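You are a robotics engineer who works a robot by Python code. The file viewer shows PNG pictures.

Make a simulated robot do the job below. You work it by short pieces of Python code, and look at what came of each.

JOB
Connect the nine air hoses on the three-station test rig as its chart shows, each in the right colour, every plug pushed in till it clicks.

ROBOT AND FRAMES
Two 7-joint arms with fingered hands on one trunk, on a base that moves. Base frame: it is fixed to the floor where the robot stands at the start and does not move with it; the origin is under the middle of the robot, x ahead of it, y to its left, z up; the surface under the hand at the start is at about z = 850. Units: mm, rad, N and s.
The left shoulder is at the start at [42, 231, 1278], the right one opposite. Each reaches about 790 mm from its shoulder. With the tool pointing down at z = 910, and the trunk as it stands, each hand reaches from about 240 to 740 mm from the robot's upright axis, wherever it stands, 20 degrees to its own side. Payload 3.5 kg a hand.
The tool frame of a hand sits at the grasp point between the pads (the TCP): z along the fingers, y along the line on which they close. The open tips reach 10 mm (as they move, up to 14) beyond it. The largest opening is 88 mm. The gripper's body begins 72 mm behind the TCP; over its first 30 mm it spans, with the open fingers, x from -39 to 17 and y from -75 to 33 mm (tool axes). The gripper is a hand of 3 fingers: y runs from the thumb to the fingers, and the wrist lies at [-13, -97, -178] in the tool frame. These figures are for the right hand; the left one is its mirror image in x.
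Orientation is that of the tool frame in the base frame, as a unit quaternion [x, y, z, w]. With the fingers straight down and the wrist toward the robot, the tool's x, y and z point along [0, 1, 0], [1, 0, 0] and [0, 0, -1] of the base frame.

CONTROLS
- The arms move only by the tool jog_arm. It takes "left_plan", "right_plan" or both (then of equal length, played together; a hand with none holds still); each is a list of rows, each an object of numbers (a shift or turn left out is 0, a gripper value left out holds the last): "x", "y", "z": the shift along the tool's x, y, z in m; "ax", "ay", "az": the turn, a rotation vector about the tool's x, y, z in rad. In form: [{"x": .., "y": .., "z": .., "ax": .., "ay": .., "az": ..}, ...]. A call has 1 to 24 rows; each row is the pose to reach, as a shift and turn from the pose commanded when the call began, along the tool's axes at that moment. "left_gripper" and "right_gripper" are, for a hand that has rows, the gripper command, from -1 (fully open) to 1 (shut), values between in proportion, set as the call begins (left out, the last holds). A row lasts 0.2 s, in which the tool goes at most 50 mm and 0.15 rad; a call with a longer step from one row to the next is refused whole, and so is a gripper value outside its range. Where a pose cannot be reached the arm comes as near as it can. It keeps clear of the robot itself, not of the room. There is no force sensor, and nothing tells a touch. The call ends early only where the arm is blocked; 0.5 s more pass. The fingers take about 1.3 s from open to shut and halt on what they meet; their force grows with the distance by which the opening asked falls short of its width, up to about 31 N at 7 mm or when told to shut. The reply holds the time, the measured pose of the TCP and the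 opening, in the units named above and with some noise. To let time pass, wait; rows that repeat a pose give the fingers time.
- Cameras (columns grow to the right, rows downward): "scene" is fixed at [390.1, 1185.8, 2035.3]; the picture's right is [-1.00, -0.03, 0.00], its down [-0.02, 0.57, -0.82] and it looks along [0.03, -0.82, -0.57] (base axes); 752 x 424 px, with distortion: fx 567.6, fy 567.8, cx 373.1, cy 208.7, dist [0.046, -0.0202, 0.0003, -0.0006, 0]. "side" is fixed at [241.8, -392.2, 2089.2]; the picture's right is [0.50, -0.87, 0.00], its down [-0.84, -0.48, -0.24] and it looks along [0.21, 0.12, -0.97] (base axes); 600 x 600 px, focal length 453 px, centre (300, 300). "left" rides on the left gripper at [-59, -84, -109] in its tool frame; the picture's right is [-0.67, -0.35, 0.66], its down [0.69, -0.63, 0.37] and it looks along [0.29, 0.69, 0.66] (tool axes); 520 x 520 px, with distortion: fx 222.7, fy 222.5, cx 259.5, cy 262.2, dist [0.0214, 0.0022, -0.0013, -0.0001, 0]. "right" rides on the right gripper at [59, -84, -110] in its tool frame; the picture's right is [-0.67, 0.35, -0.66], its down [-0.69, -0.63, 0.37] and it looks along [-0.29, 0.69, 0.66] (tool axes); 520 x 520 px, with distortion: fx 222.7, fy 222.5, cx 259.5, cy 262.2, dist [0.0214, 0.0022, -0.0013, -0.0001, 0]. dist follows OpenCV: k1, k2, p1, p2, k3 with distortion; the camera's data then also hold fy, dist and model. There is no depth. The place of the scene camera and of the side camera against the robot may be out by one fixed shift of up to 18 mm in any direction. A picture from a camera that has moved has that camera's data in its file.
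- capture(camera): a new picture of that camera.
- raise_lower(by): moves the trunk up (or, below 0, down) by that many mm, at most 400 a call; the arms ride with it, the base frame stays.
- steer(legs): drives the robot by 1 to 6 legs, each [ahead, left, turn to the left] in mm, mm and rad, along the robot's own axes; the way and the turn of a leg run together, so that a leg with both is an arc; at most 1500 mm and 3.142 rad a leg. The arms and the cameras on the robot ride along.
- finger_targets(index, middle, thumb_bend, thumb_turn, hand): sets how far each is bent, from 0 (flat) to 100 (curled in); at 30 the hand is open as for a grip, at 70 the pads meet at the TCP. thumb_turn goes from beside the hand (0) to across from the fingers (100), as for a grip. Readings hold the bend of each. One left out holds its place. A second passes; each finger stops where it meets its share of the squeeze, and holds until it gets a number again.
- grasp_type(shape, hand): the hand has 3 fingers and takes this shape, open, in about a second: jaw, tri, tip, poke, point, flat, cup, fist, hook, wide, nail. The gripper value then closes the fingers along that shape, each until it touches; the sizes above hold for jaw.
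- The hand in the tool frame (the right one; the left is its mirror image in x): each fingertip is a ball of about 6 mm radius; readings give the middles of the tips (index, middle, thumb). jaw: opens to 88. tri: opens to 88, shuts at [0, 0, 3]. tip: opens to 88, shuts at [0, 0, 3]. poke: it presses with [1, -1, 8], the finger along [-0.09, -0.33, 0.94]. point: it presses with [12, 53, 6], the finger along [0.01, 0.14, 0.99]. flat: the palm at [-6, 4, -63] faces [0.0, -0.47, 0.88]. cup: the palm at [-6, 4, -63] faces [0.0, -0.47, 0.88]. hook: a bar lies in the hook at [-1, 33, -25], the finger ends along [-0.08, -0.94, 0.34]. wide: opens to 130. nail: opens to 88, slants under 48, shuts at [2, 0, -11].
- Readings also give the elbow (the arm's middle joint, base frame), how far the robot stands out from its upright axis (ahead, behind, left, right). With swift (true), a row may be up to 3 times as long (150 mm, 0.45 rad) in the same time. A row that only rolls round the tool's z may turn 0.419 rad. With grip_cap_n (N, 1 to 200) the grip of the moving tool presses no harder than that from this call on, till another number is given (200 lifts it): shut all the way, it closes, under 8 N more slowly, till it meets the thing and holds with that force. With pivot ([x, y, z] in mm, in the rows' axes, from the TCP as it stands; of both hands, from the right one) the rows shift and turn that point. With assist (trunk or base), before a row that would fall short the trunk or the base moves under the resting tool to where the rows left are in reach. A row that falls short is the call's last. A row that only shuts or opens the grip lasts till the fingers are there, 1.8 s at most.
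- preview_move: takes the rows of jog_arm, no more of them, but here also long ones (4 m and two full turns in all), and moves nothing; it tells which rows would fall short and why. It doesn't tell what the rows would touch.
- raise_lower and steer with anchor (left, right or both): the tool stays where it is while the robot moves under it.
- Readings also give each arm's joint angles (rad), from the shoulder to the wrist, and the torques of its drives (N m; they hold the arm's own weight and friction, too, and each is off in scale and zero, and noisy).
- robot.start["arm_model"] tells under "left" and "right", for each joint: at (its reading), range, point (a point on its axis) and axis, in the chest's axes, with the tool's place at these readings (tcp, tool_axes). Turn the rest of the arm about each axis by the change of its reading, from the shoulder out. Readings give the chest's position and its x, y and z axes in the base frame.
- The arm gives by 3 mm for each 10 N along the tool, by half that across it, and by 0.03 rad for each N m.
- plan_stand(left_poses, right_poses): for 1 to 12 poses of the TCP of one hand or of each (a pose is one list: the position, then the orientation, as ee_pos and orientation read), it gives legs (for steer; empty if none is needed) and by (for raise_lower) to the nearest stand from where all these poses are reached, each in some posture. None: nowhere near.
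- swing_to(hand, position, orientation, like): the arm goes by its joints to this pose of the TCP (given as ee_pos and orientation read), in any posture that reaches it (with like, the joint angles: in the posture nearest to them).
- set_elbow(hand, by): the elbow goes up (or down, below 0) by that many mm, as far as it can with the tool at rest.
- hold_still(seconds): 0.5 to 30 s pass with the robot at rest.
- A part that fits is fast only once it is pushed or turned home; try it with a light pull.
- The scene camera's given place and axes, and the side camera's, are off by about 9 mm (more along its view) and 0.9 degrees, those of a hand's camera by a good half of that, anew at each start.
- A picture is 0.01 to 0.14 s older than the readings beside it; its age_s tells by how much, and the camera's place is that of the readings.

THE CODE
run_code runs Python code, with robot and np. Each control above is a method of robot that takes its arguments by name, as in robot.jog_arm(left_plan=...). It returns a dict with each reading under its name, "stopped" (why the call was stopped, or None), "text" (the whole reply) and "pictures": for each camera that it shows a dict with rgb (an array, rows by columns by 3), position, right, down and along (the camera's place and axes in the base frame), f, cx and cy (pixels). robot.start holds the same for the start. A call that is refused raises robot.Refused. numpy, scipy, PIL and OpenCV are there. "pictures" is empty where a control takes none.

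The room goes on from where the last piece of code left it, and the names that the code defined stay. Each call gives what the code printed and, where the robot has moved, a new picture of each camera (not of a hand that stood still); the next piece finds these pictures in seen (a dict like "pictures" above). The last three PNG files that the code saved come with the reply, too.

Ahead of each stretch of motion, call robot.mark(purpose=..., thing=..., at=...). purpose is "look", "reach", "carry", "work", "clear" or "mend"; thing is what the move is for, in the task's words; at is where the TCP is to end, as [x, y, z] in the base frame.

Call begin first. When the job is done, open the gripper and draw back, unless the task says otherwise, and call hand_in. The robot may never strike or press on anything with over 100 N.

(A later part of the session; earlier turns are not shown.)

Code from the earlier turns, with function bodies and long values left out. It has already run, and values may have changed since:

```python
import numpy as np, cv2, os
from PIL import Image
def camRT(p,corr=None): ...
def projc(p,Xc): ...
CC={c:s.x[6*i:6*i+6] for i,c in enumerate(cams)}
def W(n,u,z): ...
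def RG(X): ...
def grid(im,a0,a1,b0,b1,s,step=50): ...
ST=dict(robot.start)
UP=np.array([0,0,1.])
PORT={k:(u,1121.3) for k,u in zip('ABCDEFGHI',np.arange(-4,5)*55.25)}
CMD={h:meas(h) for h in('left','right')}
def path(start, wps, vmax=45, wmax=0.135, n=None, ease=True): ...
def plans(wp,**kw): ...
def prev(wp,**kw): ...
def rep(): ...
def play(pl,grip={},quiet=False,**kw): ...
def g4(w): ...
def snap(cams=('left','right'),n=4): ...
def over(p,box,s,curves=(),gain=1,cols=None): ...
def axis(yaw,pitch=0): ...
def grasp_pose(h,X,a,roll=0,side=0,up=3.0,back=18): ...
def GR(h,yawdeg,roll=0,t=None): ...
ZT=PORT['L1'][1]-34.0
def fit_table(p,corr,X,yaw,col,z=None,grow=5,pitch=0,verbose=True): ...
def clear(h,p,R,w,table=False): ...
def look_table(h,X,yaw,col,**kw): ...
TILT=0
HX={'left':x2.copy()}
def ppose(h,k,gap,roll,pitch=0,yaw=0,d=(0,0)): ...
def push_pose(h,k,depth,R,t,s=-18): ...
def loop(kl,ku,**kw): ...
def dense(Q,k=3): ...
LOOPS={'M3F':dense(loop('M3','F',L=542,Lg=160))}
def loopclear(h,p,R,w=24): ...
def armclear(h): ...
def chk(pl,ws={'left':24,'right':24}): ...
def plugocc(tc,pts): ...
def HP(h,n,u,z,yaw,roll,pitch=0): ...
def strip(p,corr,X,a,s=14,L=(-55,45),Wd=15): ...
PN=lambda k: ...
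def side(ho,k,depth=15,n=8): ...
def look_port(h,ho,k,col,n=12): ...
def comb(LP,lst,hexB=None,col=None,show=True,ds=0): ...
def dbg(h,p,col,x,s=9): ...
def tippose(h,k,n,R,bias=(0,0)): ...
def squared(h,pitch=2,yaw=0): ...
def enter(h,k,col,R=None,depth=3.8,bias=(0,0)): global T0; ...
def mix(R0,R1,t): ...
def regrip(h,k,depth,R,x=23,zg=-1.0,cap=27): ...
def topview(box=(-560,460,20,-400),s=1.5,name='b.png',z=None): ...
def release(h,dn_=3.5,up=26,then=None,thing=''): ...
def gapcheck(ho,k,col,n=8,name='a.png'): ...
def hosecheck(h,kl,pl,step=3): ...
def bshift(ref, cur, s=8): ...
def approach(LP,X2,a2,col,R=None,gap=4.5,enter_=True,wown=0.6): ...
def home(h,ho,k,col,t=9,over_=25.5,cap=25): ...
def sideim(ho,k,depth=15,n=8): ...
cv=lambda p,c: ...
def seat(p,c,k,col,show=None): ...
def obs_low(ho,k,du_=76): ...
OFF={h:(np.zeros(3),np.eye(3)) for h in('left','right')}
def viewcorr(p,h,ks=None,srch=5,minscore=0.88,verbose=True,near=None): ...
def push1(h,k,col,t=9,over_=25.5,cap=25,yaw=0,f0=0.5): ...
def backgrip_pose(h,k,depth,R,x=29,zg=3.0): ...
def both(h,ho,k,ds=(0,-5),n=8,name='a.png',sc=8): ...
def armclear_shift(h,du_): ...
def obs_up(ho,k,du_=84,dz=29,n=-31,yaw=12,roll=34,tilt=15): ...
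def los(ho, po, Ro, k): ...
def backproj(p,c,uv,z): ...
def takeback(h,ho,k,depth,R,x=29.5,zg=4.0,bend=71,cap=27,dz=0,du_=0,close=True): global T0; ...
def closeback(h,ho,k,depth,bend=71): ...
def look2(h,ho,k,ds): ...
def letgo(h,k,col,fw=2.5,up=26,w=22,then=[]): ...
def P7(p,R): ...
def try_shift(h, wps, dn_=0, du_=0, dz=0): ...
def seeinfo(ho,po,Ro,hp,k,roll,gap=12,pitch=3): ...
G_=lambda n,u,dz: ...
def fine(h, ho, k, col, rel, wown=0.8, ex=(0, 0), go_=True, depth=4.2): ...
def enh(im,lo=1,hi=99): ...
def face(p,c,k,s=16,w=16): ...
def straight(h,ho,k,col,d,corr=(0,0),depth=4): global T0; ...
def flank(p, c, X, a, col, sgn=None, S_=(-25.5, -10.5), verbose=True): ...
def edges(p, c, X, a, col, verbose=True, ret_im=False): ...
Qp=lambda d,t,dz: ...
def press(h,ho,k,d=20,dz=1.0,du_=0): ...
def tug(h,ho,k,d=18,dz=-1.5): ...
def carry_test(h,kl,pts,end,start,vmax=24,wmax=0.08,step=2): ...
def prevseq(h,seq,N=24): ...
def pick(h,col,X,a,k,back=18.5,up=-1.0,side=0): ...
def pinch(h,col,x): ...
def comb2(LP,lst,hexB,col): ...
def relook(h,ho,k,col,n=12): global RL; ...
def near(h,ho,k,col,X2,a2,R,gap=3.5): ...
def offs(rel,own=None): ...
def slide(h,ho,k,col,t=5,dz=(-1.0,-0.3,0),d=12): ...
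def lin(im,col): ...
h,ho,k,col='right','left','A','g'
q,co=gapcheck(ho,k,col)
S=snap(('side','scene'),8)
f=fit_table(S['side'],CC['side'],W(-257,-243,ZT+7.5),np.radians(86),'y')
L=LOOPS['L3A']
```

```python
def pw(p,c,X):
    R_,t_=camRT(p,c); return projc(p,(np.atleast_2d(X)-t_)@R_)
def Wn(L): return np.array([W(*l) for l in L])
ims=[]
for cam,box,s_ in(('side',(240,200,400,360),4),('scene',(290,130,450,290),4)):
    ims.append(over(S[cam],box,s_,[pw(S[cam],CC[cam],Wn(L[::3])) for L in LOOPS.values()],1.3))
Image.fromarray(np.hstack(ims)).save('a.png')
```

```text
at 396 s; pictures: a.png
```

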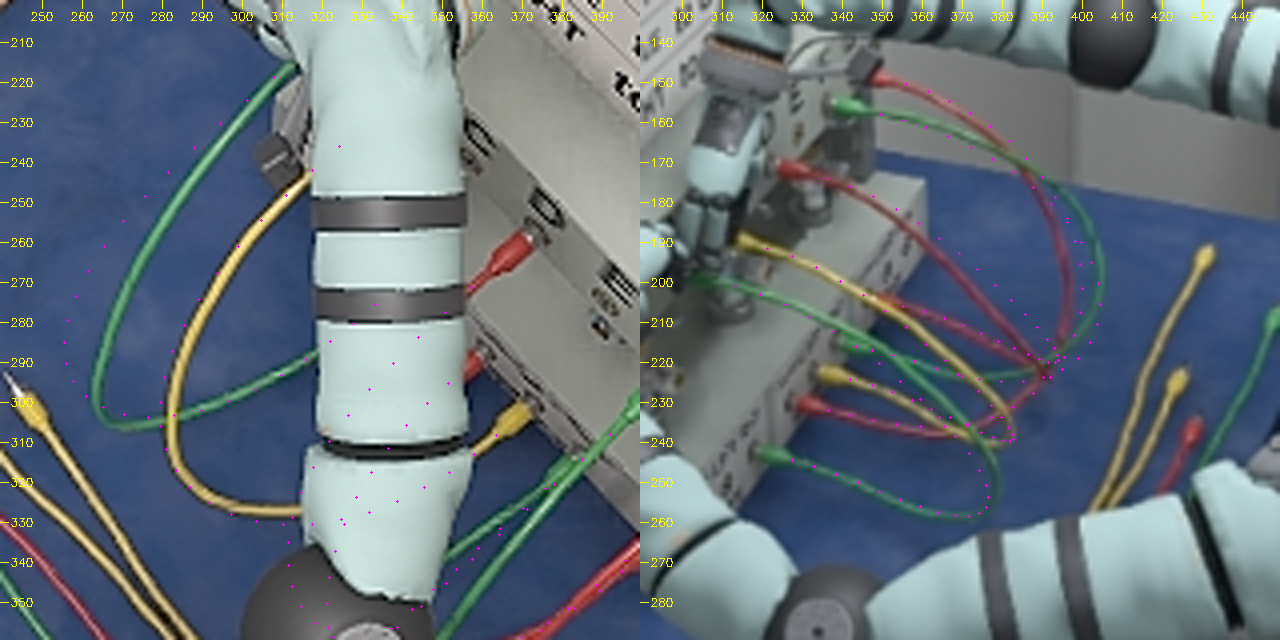

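```python
L=dense(loop('L3','A',L=542,Lg=160)); s_=np.linspace(0,1,len(L)); w_=np.exp(-((s_-0.56)/0.2)**2)
L=L+w_[:,None]*np.array([1,19,-2.]); LOOPS['L3A']=L
ims=[]
for cam,box,sc_ in(('side',(240,200,400,360),4),('scene',(290,130,450,290),4)):
    ims.append(over(S[cam],box,sc_,[pw(S[cam],CC[cam],Wn(L[::2]))],1.3))
Image.fromarray(np.hstack(ims)).save('a.png')
h,ho,k,col='left','right','L2','y'
X,a=f[0],f[1]
for roll in (2,8,14):
    gp,gR=grasp_pose(h,X,a,roll=roll,side=0,up=-0.8,back=18.5)
    print(roll,loopclear(h,gp,gR,22)[:2],loopclear(h,gp+30*UP,gR,22)[:2],RG(gp+gR@np.array([13,-97,-178.])).round())
HX[h]=np.array([19,-1.5,1.2,-0.02,-0.035])
for roll in (12,20,26):
    pp=ppose(h,k,0,roll,3); print(roll,loopclear(h,*pp,9)[:2],clear(h,*pp,9,True)[:3],RG(pp[0]+pp[1]@np.array([13,-97,-178.])).round())
    pp=push_pose(h,k,15,GR(h,0,roll,10),0); print('  push',loopclear(h,*pp,20)[:2],clear(h,*pp,20,True)[:3])
print(TILT)
```

```text
2 [(32, 'L3A', 'p'), (91, 'M2B', 'p')] [(23, 'L3A', 'p'), (79, 'M2B', 'p')] [-361. -245. 1034.]
8 [(34, 'L3A', 'p'), (93, 'M2B', 'p')] [(25, 'L3A', 'p'), (81, 'M2B', 'p')] [-378. -247. 1022.]
14 [(37, 'L3A', 'p'), (95, 'M2B', 'p')] [(29, 'L3A', 'f'), (85, 'M2B', 'p')] [-395. -248. 1008.]
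12 [(26, 'L3A', 'f'), (99, 'M1G', 'f')] [(16.0, 'base', 'f'), (20.3, 'plugL3', 'f'), (23.3, 'table', 't')] [ -22. -301. 1041.]
  push [(22, 'L3A', 'f'), (94, 'M1G', 'f')] [(3.9, 'base', 'f'), (15.6, 'plugL3', 'f'), (23.7, 'table', 't')]
20 [(28, 'L3A', 'f'), (101, 'M1G', 'f')] [(16.1, 'base', 'f'), (22.0, 'table', 't'), (22.6, 'plugL3', 'f')] [ -21. -321. 1021.]
  push [(25, 'L3A', 'f'), (96, 'M1G', 'f')] [(3.9, 'base', 'f'), (18.2, 'plugL3', 'f'), (21.7, 'table', 't')]
26 [(29, 'L3A', 'f'), (103, 'M1G', 'f')] [(16.1, 'base', 'f'), (21.1, 'table', 't'), (24.2, 'plugL3', 'f')] [ -20. -334. 1005.]
  push [(26, 'L3A', 'f'), (98, 'M1G', 'f')] [(3.9, 'base', 'f'), (19.1, 'plugL3', 'f'), (20.3, 'table', 't')]
0
at 396 s; pictures: a.png
```

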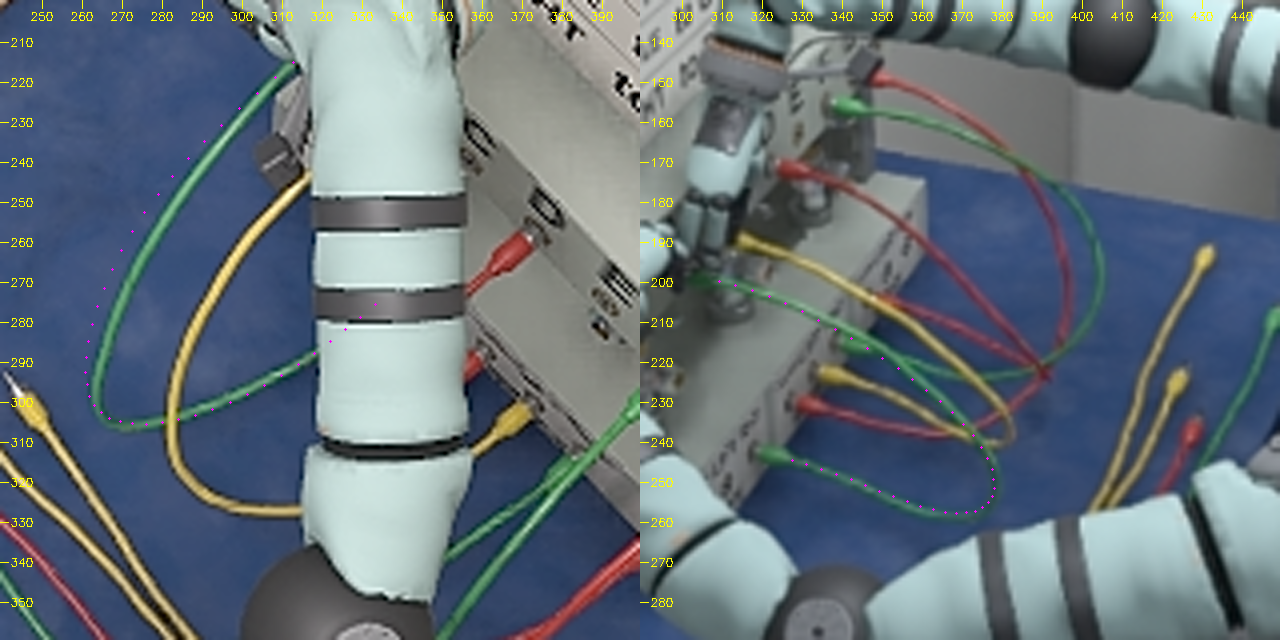

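```python
print('now',seeinfo(ho,*CMD[ho],h,k,12))
for kk,dz_ in(('B',33),('C',33),('D',33),('E',33)):
    for roll,yaw in((34,12),(20,12),(10,10)):
        po,Ro=obs_up(ho,kk,dz=dz_,roll=roll,yaw=yaw); print(kk,roll,RG(po).round(),seeinfo(ho,po,Ro,h,k,12))
```

```text
now {'cam': array([-113., -152., 1258.]), 'd': 386, 'px': array([110., 355.]), 'occ': array([ -0.9,  -9.6, -12.1,  -9.8,   3.2,  12.8]), 'sin': 0.8, 'clr': (16.3, 'plugA', 't'), 'loop': (22, 'L3A', 'f'), 'los': (3.7, 'M2B')}
B 34 [ -31.  -81. 1155.] {'cam': array([ -87.,   54., 1186.]), 'd': 381, 'px': array([ 59., 392.]), 'occ': array([19.7,  9. ,  5.1,  1.6, -1.2,  9. ]), 'sin': 1.0, 'clr': (9.1, 'plugD', 't'), 'loop': (17, 'R1D', 't'), 'los': (31.0, 'L3')}
B 20 [ -31.  -81. 1155.] {'cam': array([ -89.,   43., 1214.]), 'd': 398, 'px': array([104., 341.]), 'occ': array([19.1,  8.2,  4. ,  0.1, -1.4,  8.3]), 'sin': 0.99, 'clr': (11.9, 'plugD', 't'), 'loop': (19, 'R1D', 't'), 'los': (26.0, 'R1D')}
B 10 [ -31.  -81. 1155.] {'cam': array([ -95.,   29., 1232.]), 'd': 408, 'px': array([129., 311.]), 'occ': array([17.8,  7.2,  2.9, -1.3, -2.1,  8.4]), 'sin': 0.99, 'clr': (14.5, 'plugD', 't'), 'loop': (21, 'R1D', 't'), 'los': (11.9, 'R1D')}
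C 34 [ -31.  -26. 1155.] {'cam': array([ -87.,  109., 1186.]), 'd': 416, 'px': array([ 91., 360.]), 'occ': array([21.9, 11.6,  7.4,  2.9, -1. , 10.1]), 'sin': 1.0, 'clr': (19.1, 'beam', 'f'), 'loop': (33, 'R1D', 'f'), 'los': (3.0, 'M3F')}
C 20 [ -31.  -26. 1155.] {'cam': array([ -89.,   98., 1214.]), 'd': 430, 'px': array([130., 317.]), 'occ': array([21.1, 10.3,  6.5,  2.4, -1.2,  9.7]), 'sin': 1.0, 'clr': (19.5, 'beam', 'f'), 'loop': (28, 'R1D', 'f'), 'los': (23.4, 'M3F')}
C 10 [ -31.  -26. 1155.] {'cam': array([ -95.,   84., 1232.]), 'd': 437, 'px': array([154., 291.]), 'occ': array([20. ,  9. ,  5. ,  1.5, -1. ,  9.3]), 'sin': 1.0, 'clr': (18.9, 'beam', 'f'), 'loop': (25, 'R1D', 'f'), 'los': (31.2, 'L3')}
D 34 [ -31.   29. 1155.] {'cam': array([ -87.,  164., 1186.]), 'd': 455, 'px': array([114., 336.]), 'occ': array([23.3, 12.8,  8.3,  3.7, -0.9, 10.4]), 'sin': 0.99, 'clr': (9.1, 'plugF', 't'), 'loop': (17, 'M3F', 't'), 'los': (11.9, 'M1G')}
D 20 [ -31.   29. 1155.] {'cam': array([ -89.,  153., 1214.]), 'd': 466, 'px': array([150., 299.]), 'occ': array([23. , 12.4,  7.9,  3.4, -1. , 10.3]), 'sin': 1.0, 'clr': (11.9, 'plugF', 't'), 'loop': (19, 'M3F', 't'), 'los': (0.2, 'M3F')}
D 10 [ -31.   29. 1155.] {'cam': array([ -95.,  139., 1232.]), 'd': 471, 'px': array([173., 275.]), 'occ': array([21.8, 11.3,  7.2,  2.8, -0.8, 10.4]), 'sin': 1.0, 'clr': (14.5, 'plugF', 't'), 'loop': (21, 'M3F', 't'), 'los': (9.2, 'M3F')}
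E 34 [ -31.   84. 1155.] {'cam': array([ -87.,  219., 1186.]), 'd': 496, 'px': array([130., 319.]), 'occ': array([23.3, 13.5,  8.9,  4.3, -0.8, 10.6]), 'sin': 0.98, 'clr': (9.1, 'plugG', 't'), 'loop': (17, 'M1G', 't'), 'los': (8.4, 'M1G')}
E 20 [ -31.   84. 1155.] {'cam': array([ -89.,  208., 1214.]), 'd': 506, 'px': array([166., 285.]), 'occ': array([23.3, 13.2,  8.6,  4. , -0.8, 10.5]), 'sin': 0.99, 'clr': (11.9, 'plugG', 't'), 'loop': (19, 'M1G', 't'), 'los': (4.8, 'M1G')}
E 10 [ -31.   84. 1155.] {'cam': array([ -95.,  194., 1232.]), 'd': 509, 'px': array([188., 262.]), 'occ': array([23.3, 12.7,  8.1,  3.5, -0.8, 10.6]), 'sin': 0.99, 'clr': (14.5, 'plugG', 't'), 'loop': (21, 'M1G', 't'), 'los': (10.9, 'M3F')}
at 396 s; pictures: none, as the robot has not moved
```

```python
po,Ro=W(-35,-70,1164),GR(ho,12,22,15); print(seeinfo(ho,po,Ro,h,k,12))
for hh in('left','right'): OFF[hh]=(np.zeros(3),np.eye(3))
gp,gR=grasp_pose(h,X,a,roll=2,side=0,up=-0.8,back=18.5)
wl=[(W(-110,-335,1120),GR(h,12,26,10)),(W(-215,-325,1010),GR(h,52,12,4)),(W(-258,-262,925),GR(h,80,4,0)),(gp+30*UP,gR)]
wr=[(W(-42,-195,1168),GR(ho,2,0,11)),(W(-38,-120,1172),GR(ho,8,14,14)),(po,Ro)]
pl=plans({h:wl,ho:wr},vmax=40,wmax=0.12); chk(pl); r=prev({h:wl,ho:wr},vmax=40,wmax=0.12)
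pts=[(-248,-250,876,84,3,2),(-192,-272,886,72,5,4),(-125,-250,887,48,8,4),(-72,-200,887,22,11,4),(-43,-174,886.5,5,12,4)]
Wc=[HP(h,*p_) for p_ in pts]+[ppose(h,k,12,12,3)]; plc={h:path((gp,gR),Wc,vmax=24,wmax=0.08)}
print(len(plc[h]),'clear',min((clear(h,p,R,9)[0],i) for i,(p,R) in enumerate(plc[h])),'loops',min((loopclear(h,p,R,9)[0],i) for i,(p,R) in enumerate(plc[h])))
prevseq(h,wl+[(gp,gR)]+Wc)
```

```text
{'cam': array([ -93.,   56., 1219.]), 'd': 410, 'px': array([102., 345.]), 'occ': array([19.3,  8.3,  4.2,  0.4, -1.2,  8.8]), 'sin': 1.0, 'clr': (19.5, 'plugD', 't'), 'loop': (24, 'R1D', 't'), 'los': (30.7, 'R1D')}
left least clearance ((37.2, 'beam', 'f'), 0) of 17
right least clearance ((18.0, 'plugA', 'f'), 0) of 17
hand gap 33.6
left loops ((23, 'L3A', 'p'), 16)
right loops ((23, 'L3A', 'f'), 0)
17 every row is in reach
left fingertips at the last pose, as now bent (base frame): [[434.0, -148.0, 887.0], [439.0, -135.0, 887.0], [402.0, -129.0, 887.0]]
right fingertips at the last pose, as now bent (base frame): [[579.0, -336.0, 1166.0], [593.0, -339.0, 1169.0], [580.0, -370.0, 1155.0]]
22 clear ((20.4, 'plugL3', 'f'), 21) loops ((26, 'L3A', 'f'), 21)
every row is in reach
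at 396 s; pictures: scene, side
```

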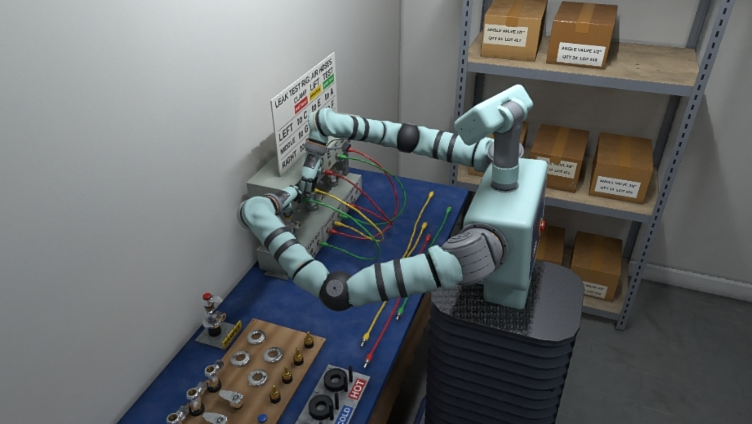

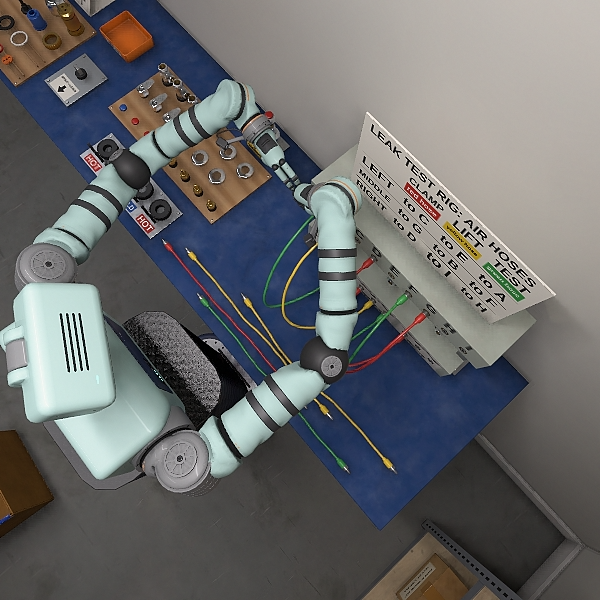

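```python
robot.mark(purpose='reach',thing='yellow hose plug for LEFT LIFT',at=[float(v) for v in gp])
play(pl,{h:g4(21)},grip_cap_n=16)
f,p,c,im=look_table(h,X,np.radians(85.4),col); Image.fromarray(im).save('a.png')
```

```text
left nuz [-259.9 -223.1  891.1] err [-0.9  0.9  2.1] rot(mrad) [ 2. -0. -5.] w 19.6 q [0.504, 0.305, -0.986, 2.204, 0.752, -2.297, 1.902] elbow [-423. -499.  948.]
right nuz [ -36.4  -69.7 1163.6] err [-1.4  0.3 -0.4] rot(mrad) [-0. -1.  0.] w 23.0 q [1.225, 0.744, -0.422, 1.162, 2.508, -1.794, -0.658] elbow [-292.  166. 1170.]
clock 400.5 chest [-610.1 -207.  1211.4]
left sock {'L1': 0.97} shift [ 0.   -0.24  0.11] [-0.26 -0.47 -0.24] res 0.0
left actual [-260.1  -223.76  891.03] off [-1.08  0.22  2.01] [ 3.94  1.39 -3.28]
plug [-257.69 -244.48] yaw deg 82.6 rms 1.7
at 401 s; pictures: scene, right, left, side, a.png
```

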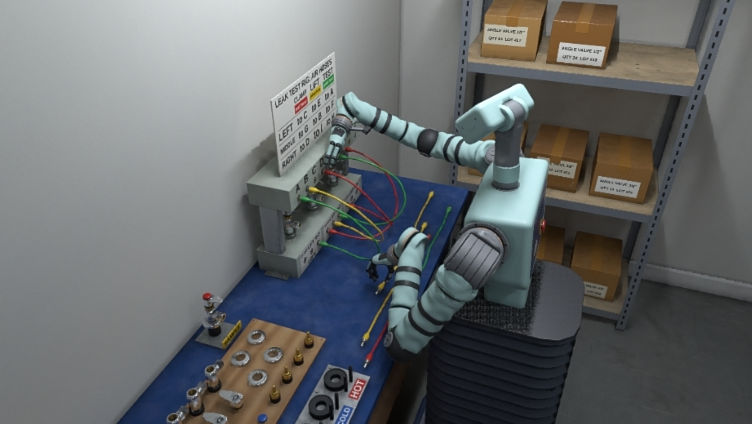

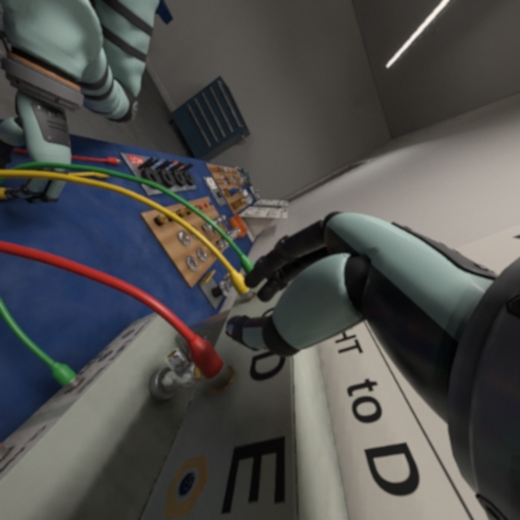

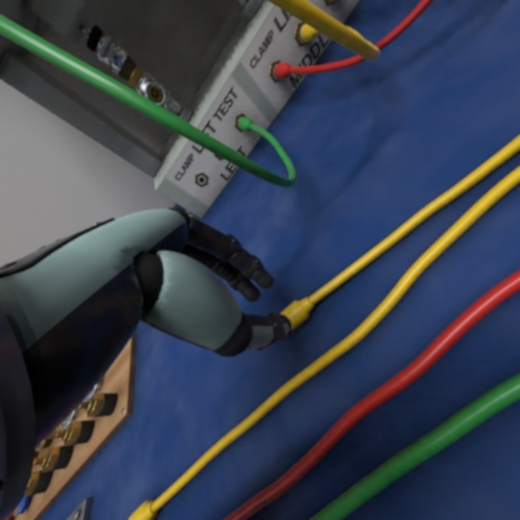

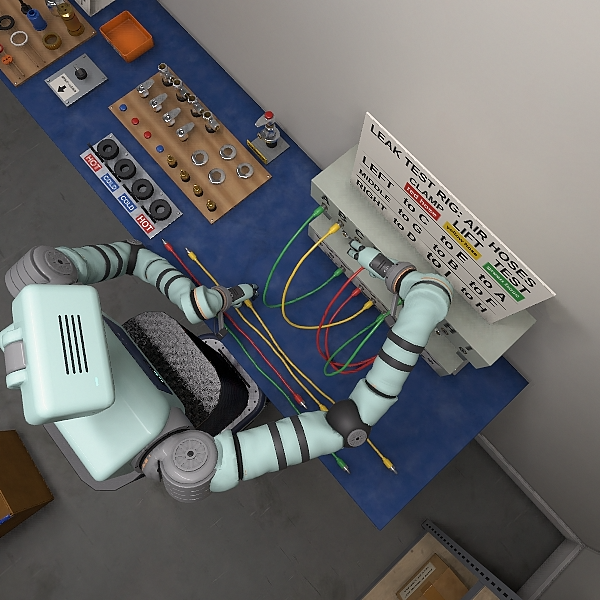

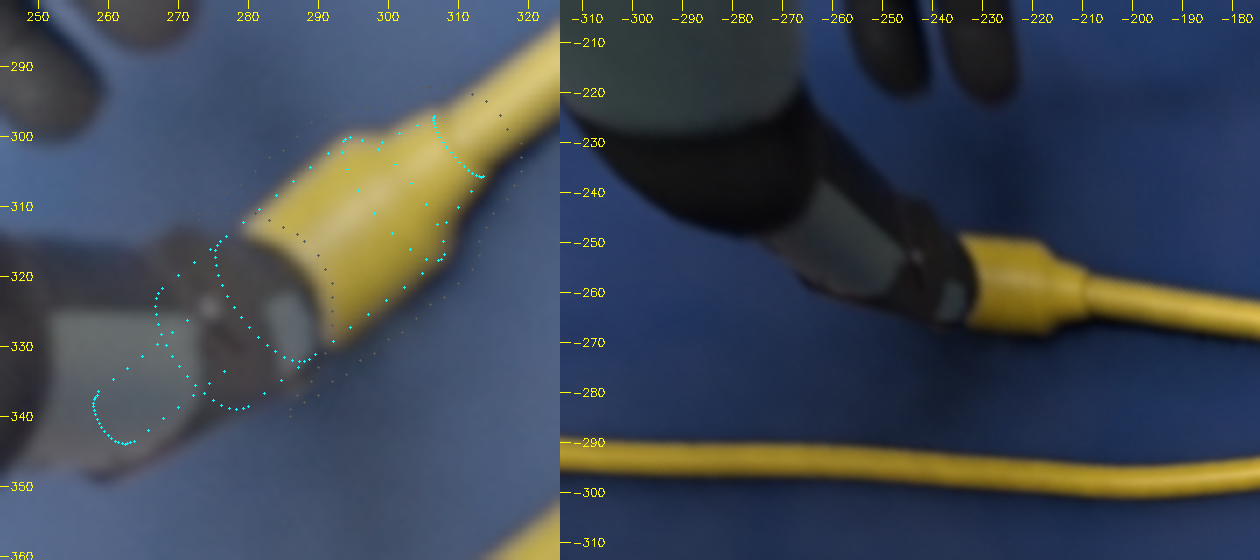

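```python
x=pick(h,col,f[0],axis(np.radians(83.5)),k); print(x); rep()
```

```text
left sock {'L1': 0.97, 'L2': 0.97} shift [ 0.07 -0.49  0.63] [-0.13 -2.1  -0.01] res 0.3
left actual [-259.64 -226.99  860.17] off [-0.97 -0.67  3.36] [6.74 1.58 3.85]
left shoulder [16.88  0.54  1.08] pitch,yaw [1.78 2.14] +- [1.03 0.84] at s=-18 [-1.1  -0.13  0.52] rms 0.6
tips [[-4.9, 15.6, 2.9], [8.0, 17.6, 3.6], [-0.2, -16.8, 2.1]]
t 403.1 w 8.6 [[-5.2, 8.2, 2.8], [9.8, 8.6, 3.6], [0.2, -13.9, 3.4]]
left shoulder [18.13 -2.76  0.79] pitch,yaw [-3.43 -0.26] +- [0.96 0.71] at s=-18 [ 0.16 -2.68  1.87] rms 0.55
[18.13 -2.76  0.79 -0.06 -0.  ]
left nuz [-261.1 -226.3  860.5] err [-2.4  0.   3.7] rot(mrad) [-3. -4.  2.] w 8.6 q [0.527, 0.393, -1.068, 2.152, 0.672, -2.093, 1.878] elbow [-415. -526.  960.]
right nuz [ -38.1  -71.  1163.5] err [-3.1 -1.  -0.5] rot(mrad) [ 0.  1. -0.] w 23.0 q [1.225, 0.738, -0.422, 1.154, 2.505, -1.794, -0.665] elbow [-290.  166. 1170.]
clock 403.1 chest [-611.5 -208.  1212.6]
at 403 s; pictures: scene, left, side, a.png, t.png
```

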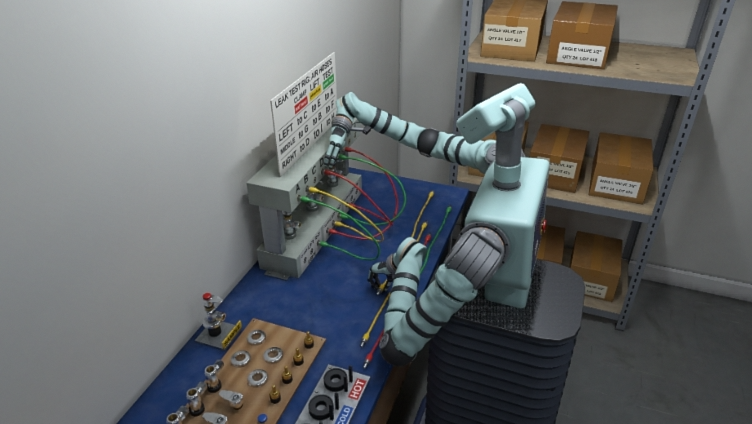

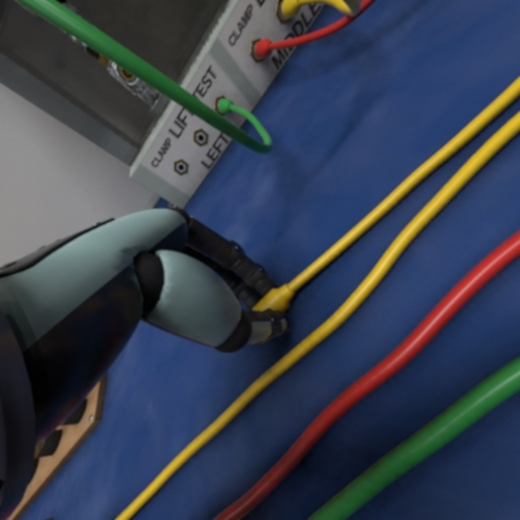

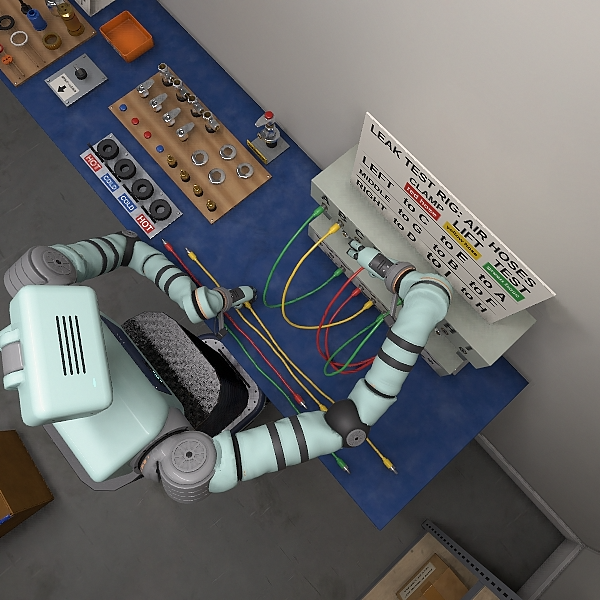

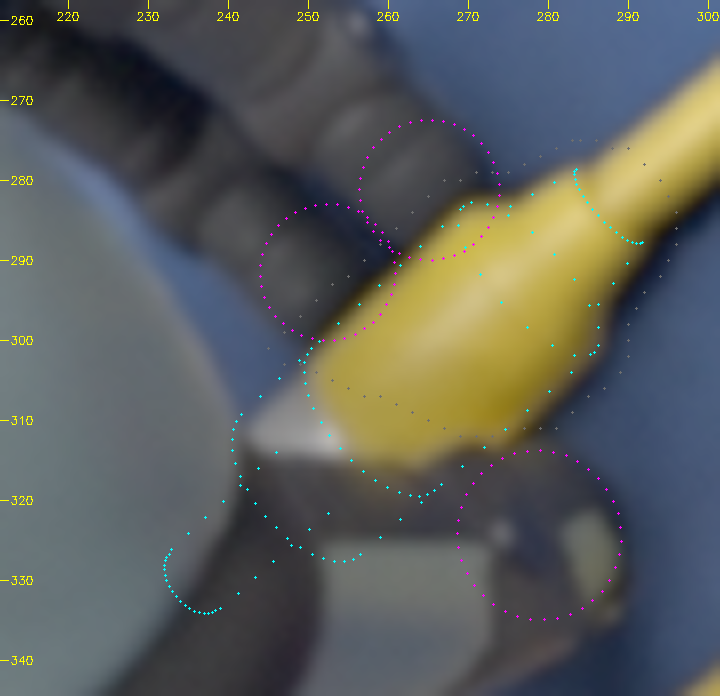

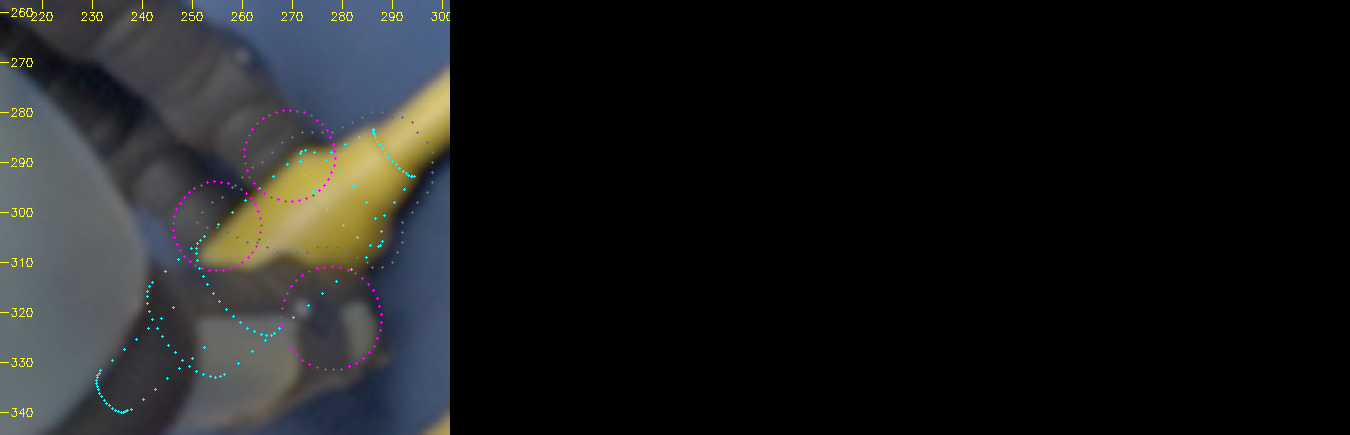

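```python
HX[h]=np.array([18.3,-3.2,1.2,-0.03,-0.03]); OFF[h]=(np.zeros(3),np.eye(3))
pts=[(-248,-250,876,82,3,2),(-192,-272,886,71,5,4),(-125,-250,887,48,8,4),(-72,-200,887,22,11,4),(-43,-174,886.5,5,12,4)]
Wc=[HP(h,*p_) for p_ in pts]+[ppose(h,k,12,12,3)]
pl=plans({h:Wc},vmax=24,wmax=0.085); chk(pl,{'left':9,'right':24})
robot.mark(purpose='carry',thing='yellow hose plug to LEFT LIFT port',at=[float(v) for v in Wc[-1][0]])
play(pl); print(ST[h+'_fingertips'],armclear(h))
LP=look_port(h,ho,k,col,n=18)
```

```text
left least clearance ((18.8, 'plugL3', 'f'), 19) of 20
hand gap 194.9
left loops ((24, 'L3A', 'f'), 19)
left nuz [ -45.9 -167.9  887.8] err [-0.5 -0.1  1. ] rot(mrad) [-3.  1.  2.] w 6.4 q [1.189, 0.309, -1.005, 0.792, 2.227, -1.162, -0.96] elbow [-272. -451. 1100.]
right nuz [ -36.1  -69.8 1162.3] err [-1.1  0.2 -1.7] rot(mrad) [ 0.  1. -0.] w 23.0 q [1.22, 0.742, -0.421, 1.168, 2.505, -1.791, -0.66] elbow [-291.  165. 1171.]
clock 407.7 chest [-608.9 -205.7 1212.9]
[[-6.3, 6.9, 3.7], [8.7, 8.1, 2.7], [0.1, -12.9, 2.9]] [(65, 'L3A'), (109, 'M2B')]
left sock {'I': 0.99, 'L1': 0.98} shift [ 0.3  -0.37  0.39] [-0.01 -0.25  0.65] res 0.1
right sock {'E': 0.97, 'L1': 0.91, 'L2': 0.94} shift [ 0.42 -1.72  0.57] [-0.88 -0.54 -2.32] res 4.6
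left actual [ -45.64 -167.72  887.79] off [-0.22  0.05  0.95] [-2.07  1.28  0.07]
tip [ -12.22 -169.95  887.31] port [-170.   886.3] axis [-0.   3.1]
left shoulder [17.65 -3.09 -1.17] pitch,yaw [-7.41 -1.81] +- [0.42 0.17] at s=-18 [-0.19 -2.52  1.15] rms 0.83
own-perp change at tip 2.33 e [-0.04  0.67  0.74] cross e [ 0.03  0.83 -0.56]
at 408 s; pictures: scene, left, side, a.png
```

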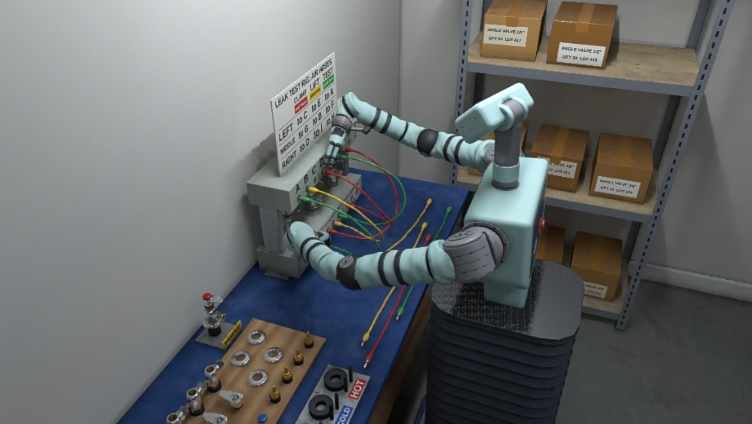

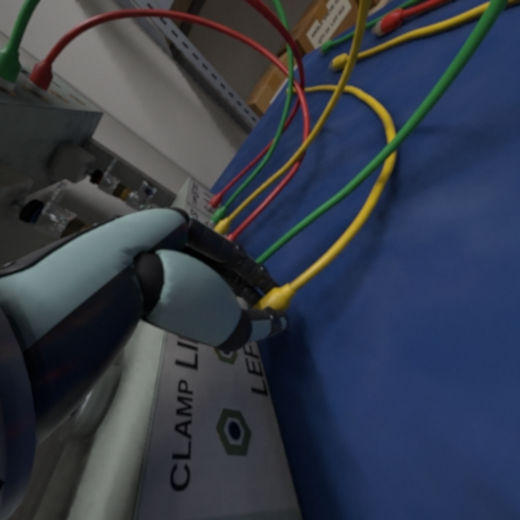

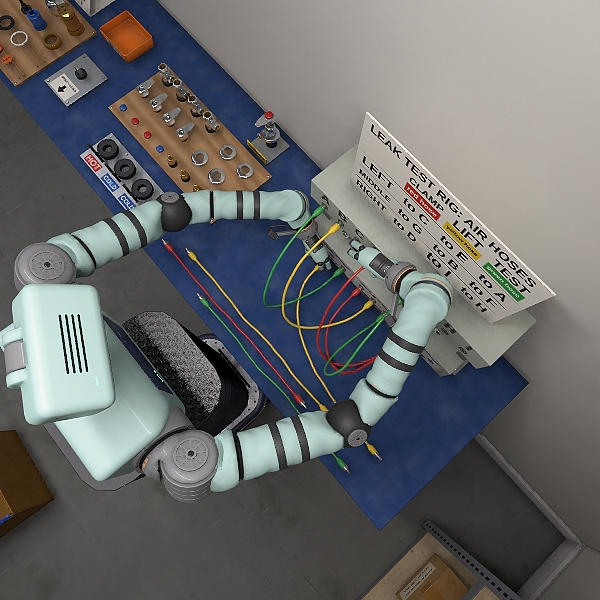

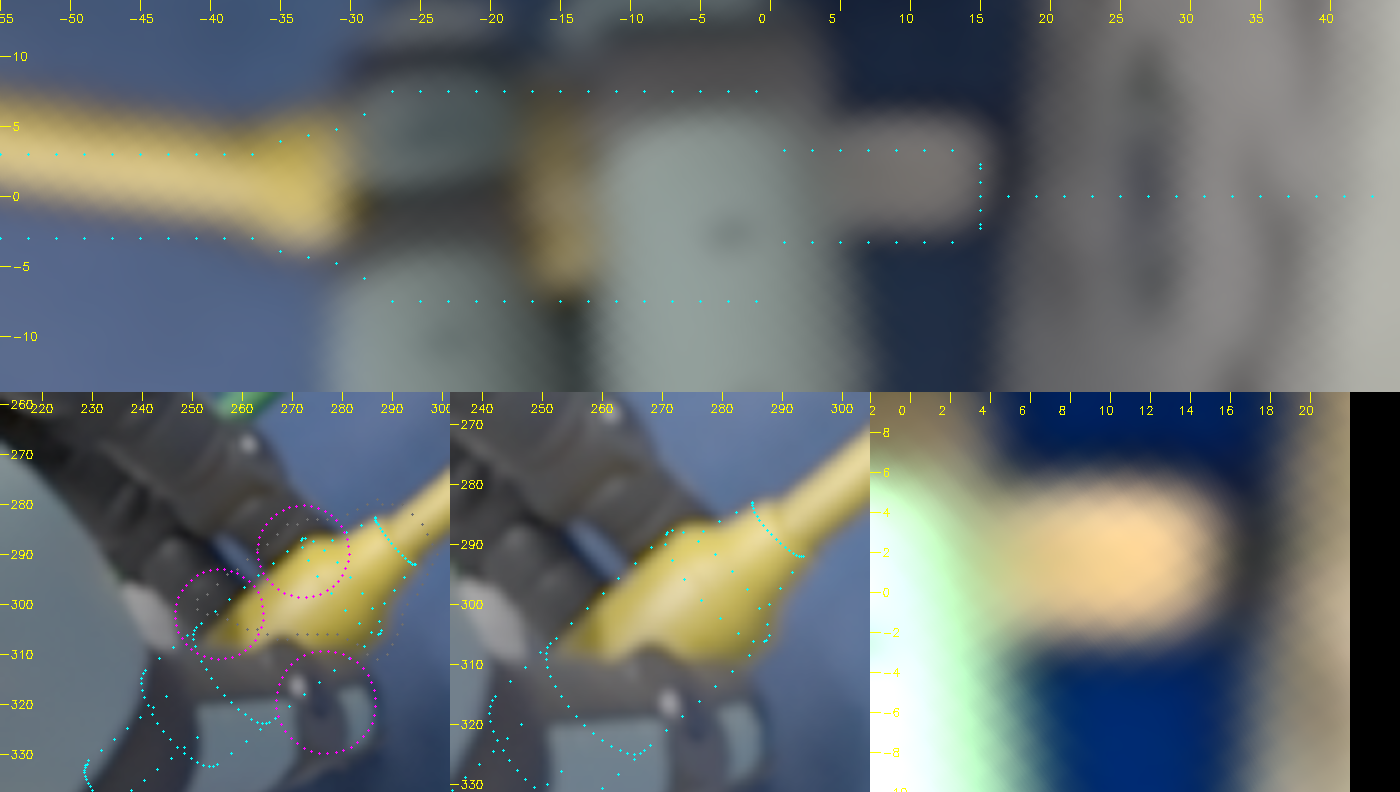

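```python
S=LP['S']; 
B=grid(enh(strip(S[ho],LP['co'],LP['X'],LP['a'],16,(4,44),20)),4,44,20,-20,16,2)
def hexpts(k_,r=11.5):
    t=np.linspace(0,2*np.pi,40); return np.array([W(0,PORT[k_][0]+r*np.cos(x),PORT[k_][1]+r*np.sin(x)) for x in t])
cc=pw(S[ho],LP['co'],W(0,*PORT[k]))[0].round().astype(int)
im=over(S[ho],(cc[0]-40,cc[1]-40,cc[0]+40,cc[1]+40),8,[pw(S[ho],LP['co'],hexpts(k_)) for k_ in('L1','L2','L3')],1.6)
Image.fromarray(np.hstack([B[:640],im[:640]])).save('b.png')
```

```text
at 408 s; pictures: b.png
```

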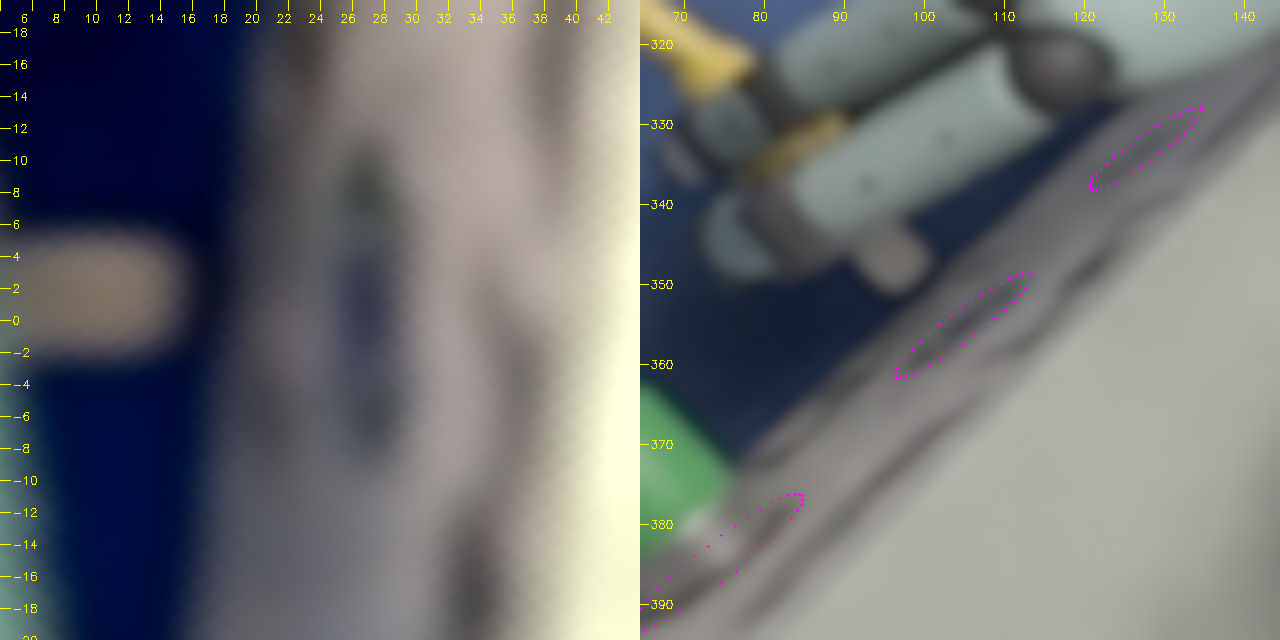

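```python
X2,a2=comb2(LP,[(-35,1.0),(11,1.55)],0.75,col)
near(h,ho,k,col,X2,a2,squared(h,2.5,0))
```

```text
socket predicted 0.88 seen 0.75
relief mid [-0.15 -0.09 -0.06 -0.03  0.08] half [3.8 4.  4.2 4.3 4.6] flank [ 0.    0.04  0.08  0.09  0.06  0.05  0.09  0.18  0.24  0.2   0.07 -0.12 -0.18  0.01  0.22] w [1.  1.  1.  1.  1.  1.  1.  1.  1.  1.  1.  1.  1.  1.  0.8]
  flank only: slope -0.1 tip -0.01 | all: slope 0.3 at -20 0.05 tip 0.22 (toward fingers)
HX [17.97 -2.74  2.92] [-1.  -1.5] tip [ -12.52 -169.05  885.55] axis [0.4 2.4]
[(4.6, 'base', 'f'), (19.7, 'beam', 'w'), (19.9, 'plugL3', 'f')]
left actual [ -36.05 -167.6   888.46] off [0.33 0.9  0.9 ] [-0.68  1.58 -3.99]
left shoulder [17.28 -2.63 -0.32] pitch,yaw [-6.56 -1.6 ] +- [0.43 0.17] at s=-18 [-0.6  -2.13  1.73] rms 0.83
relief mid [-0.02  0.04  0.06  0.08  0.19] half [3.8 4.  4.2 4.4 4.7] flank [ 0.05  0.1   0.14  0.11  0.04  0.    0.02  0.11  0.21  0.23  0.16  0.01 -0.08  0.03  0.18] w [1.  1.  1.  1.  1.  1.  1.  1.  1.  1.  1.  1.  1.  1.  0.9]
  flank only: slope -0.0 tip 0.07 | all: slope 0.1 at -20 0.08 tip 0.12 (toward fingers)
model tip [  -3.33 -169.02  886.26] axis [0.2 2.5] model cross 0.85 toward fingers: edges 0.72 colour fit 3.42 e_f [-0.04  0.67  0.74] e_cross [ 0.02  0.83 -0.56] ['E']
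at 410 s; pictures: scene, left, side, b.png, a.png
```

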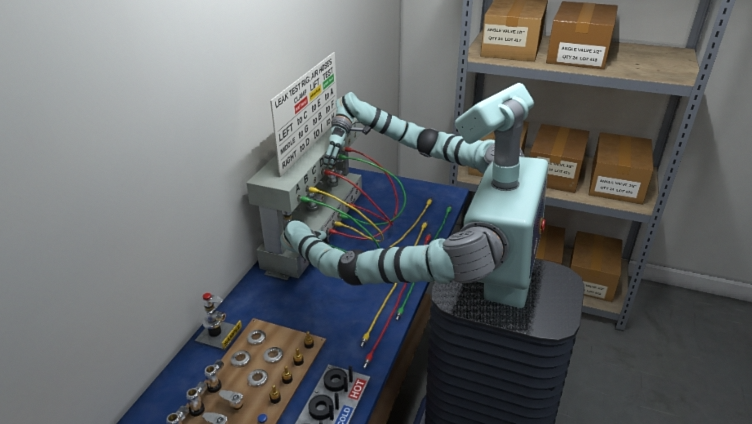

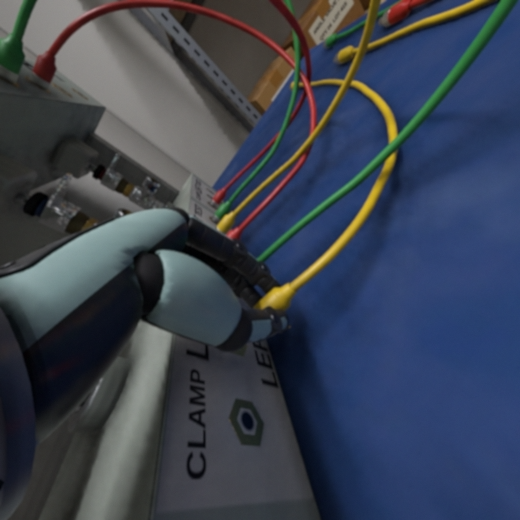

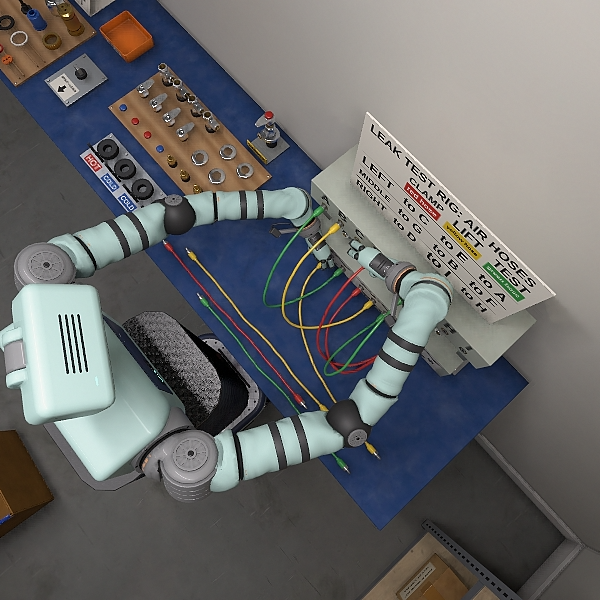

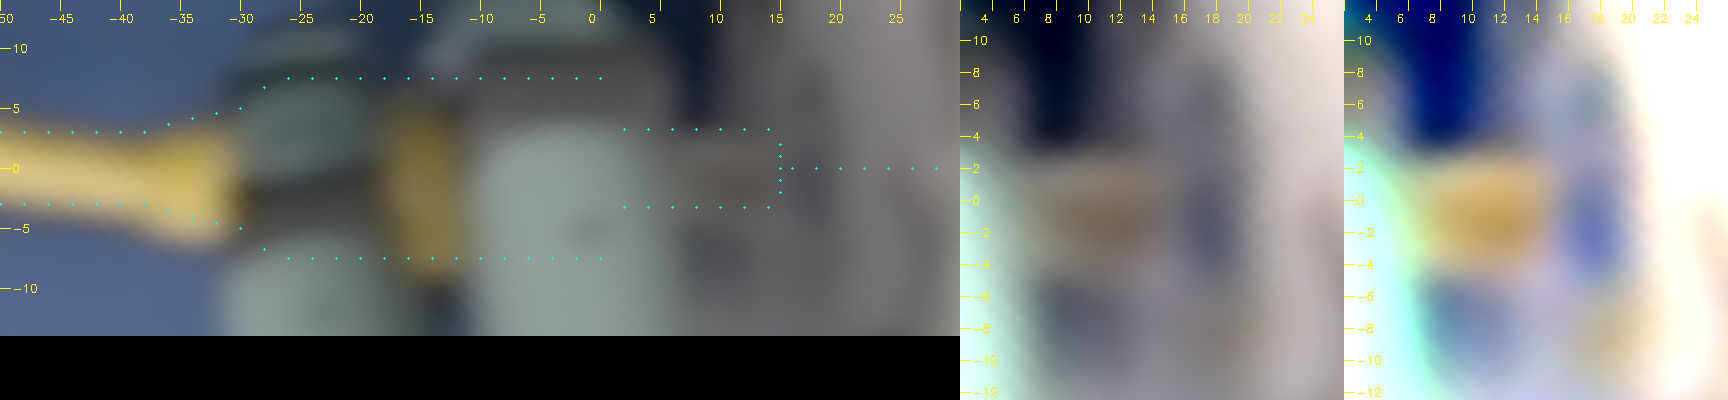

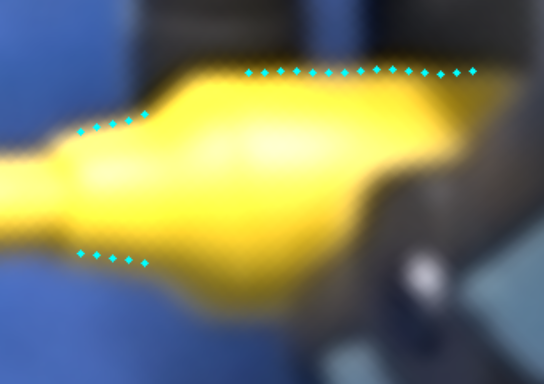

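```python
o=offs(0.8,1.0); print(o)
r=straight(h,ho,k,col,RL['gap']+4.2,-o*0.85)
```

```text
[1.16 0.3 ]
left shoulder [17.36 -2.54  0.77] pitch,yaw [-2.66 -1.52] +- [0.42 0.17] at s=-18 [-0.61 -2.06  1.61] rms 0.82
hand pushes (n,u,z) [ 1.35  0.28 -0.3 ] res [ 0.69 -0.12 -0.49 -0.02 -0.03 -0.    0.05]
TCP [ -29.3 -168.8  889.7] lag [-0.7 -0.2  1.5] depth 3.3 tip [-170.5  890.1] w 7.0 [[-5.5, 7.7, 2.8], [8.7, 8.1, 2.7], [-1.8, -12.9, 3.6]]
at 411 s; pictures: scene, left, side, t.png, a.png
```

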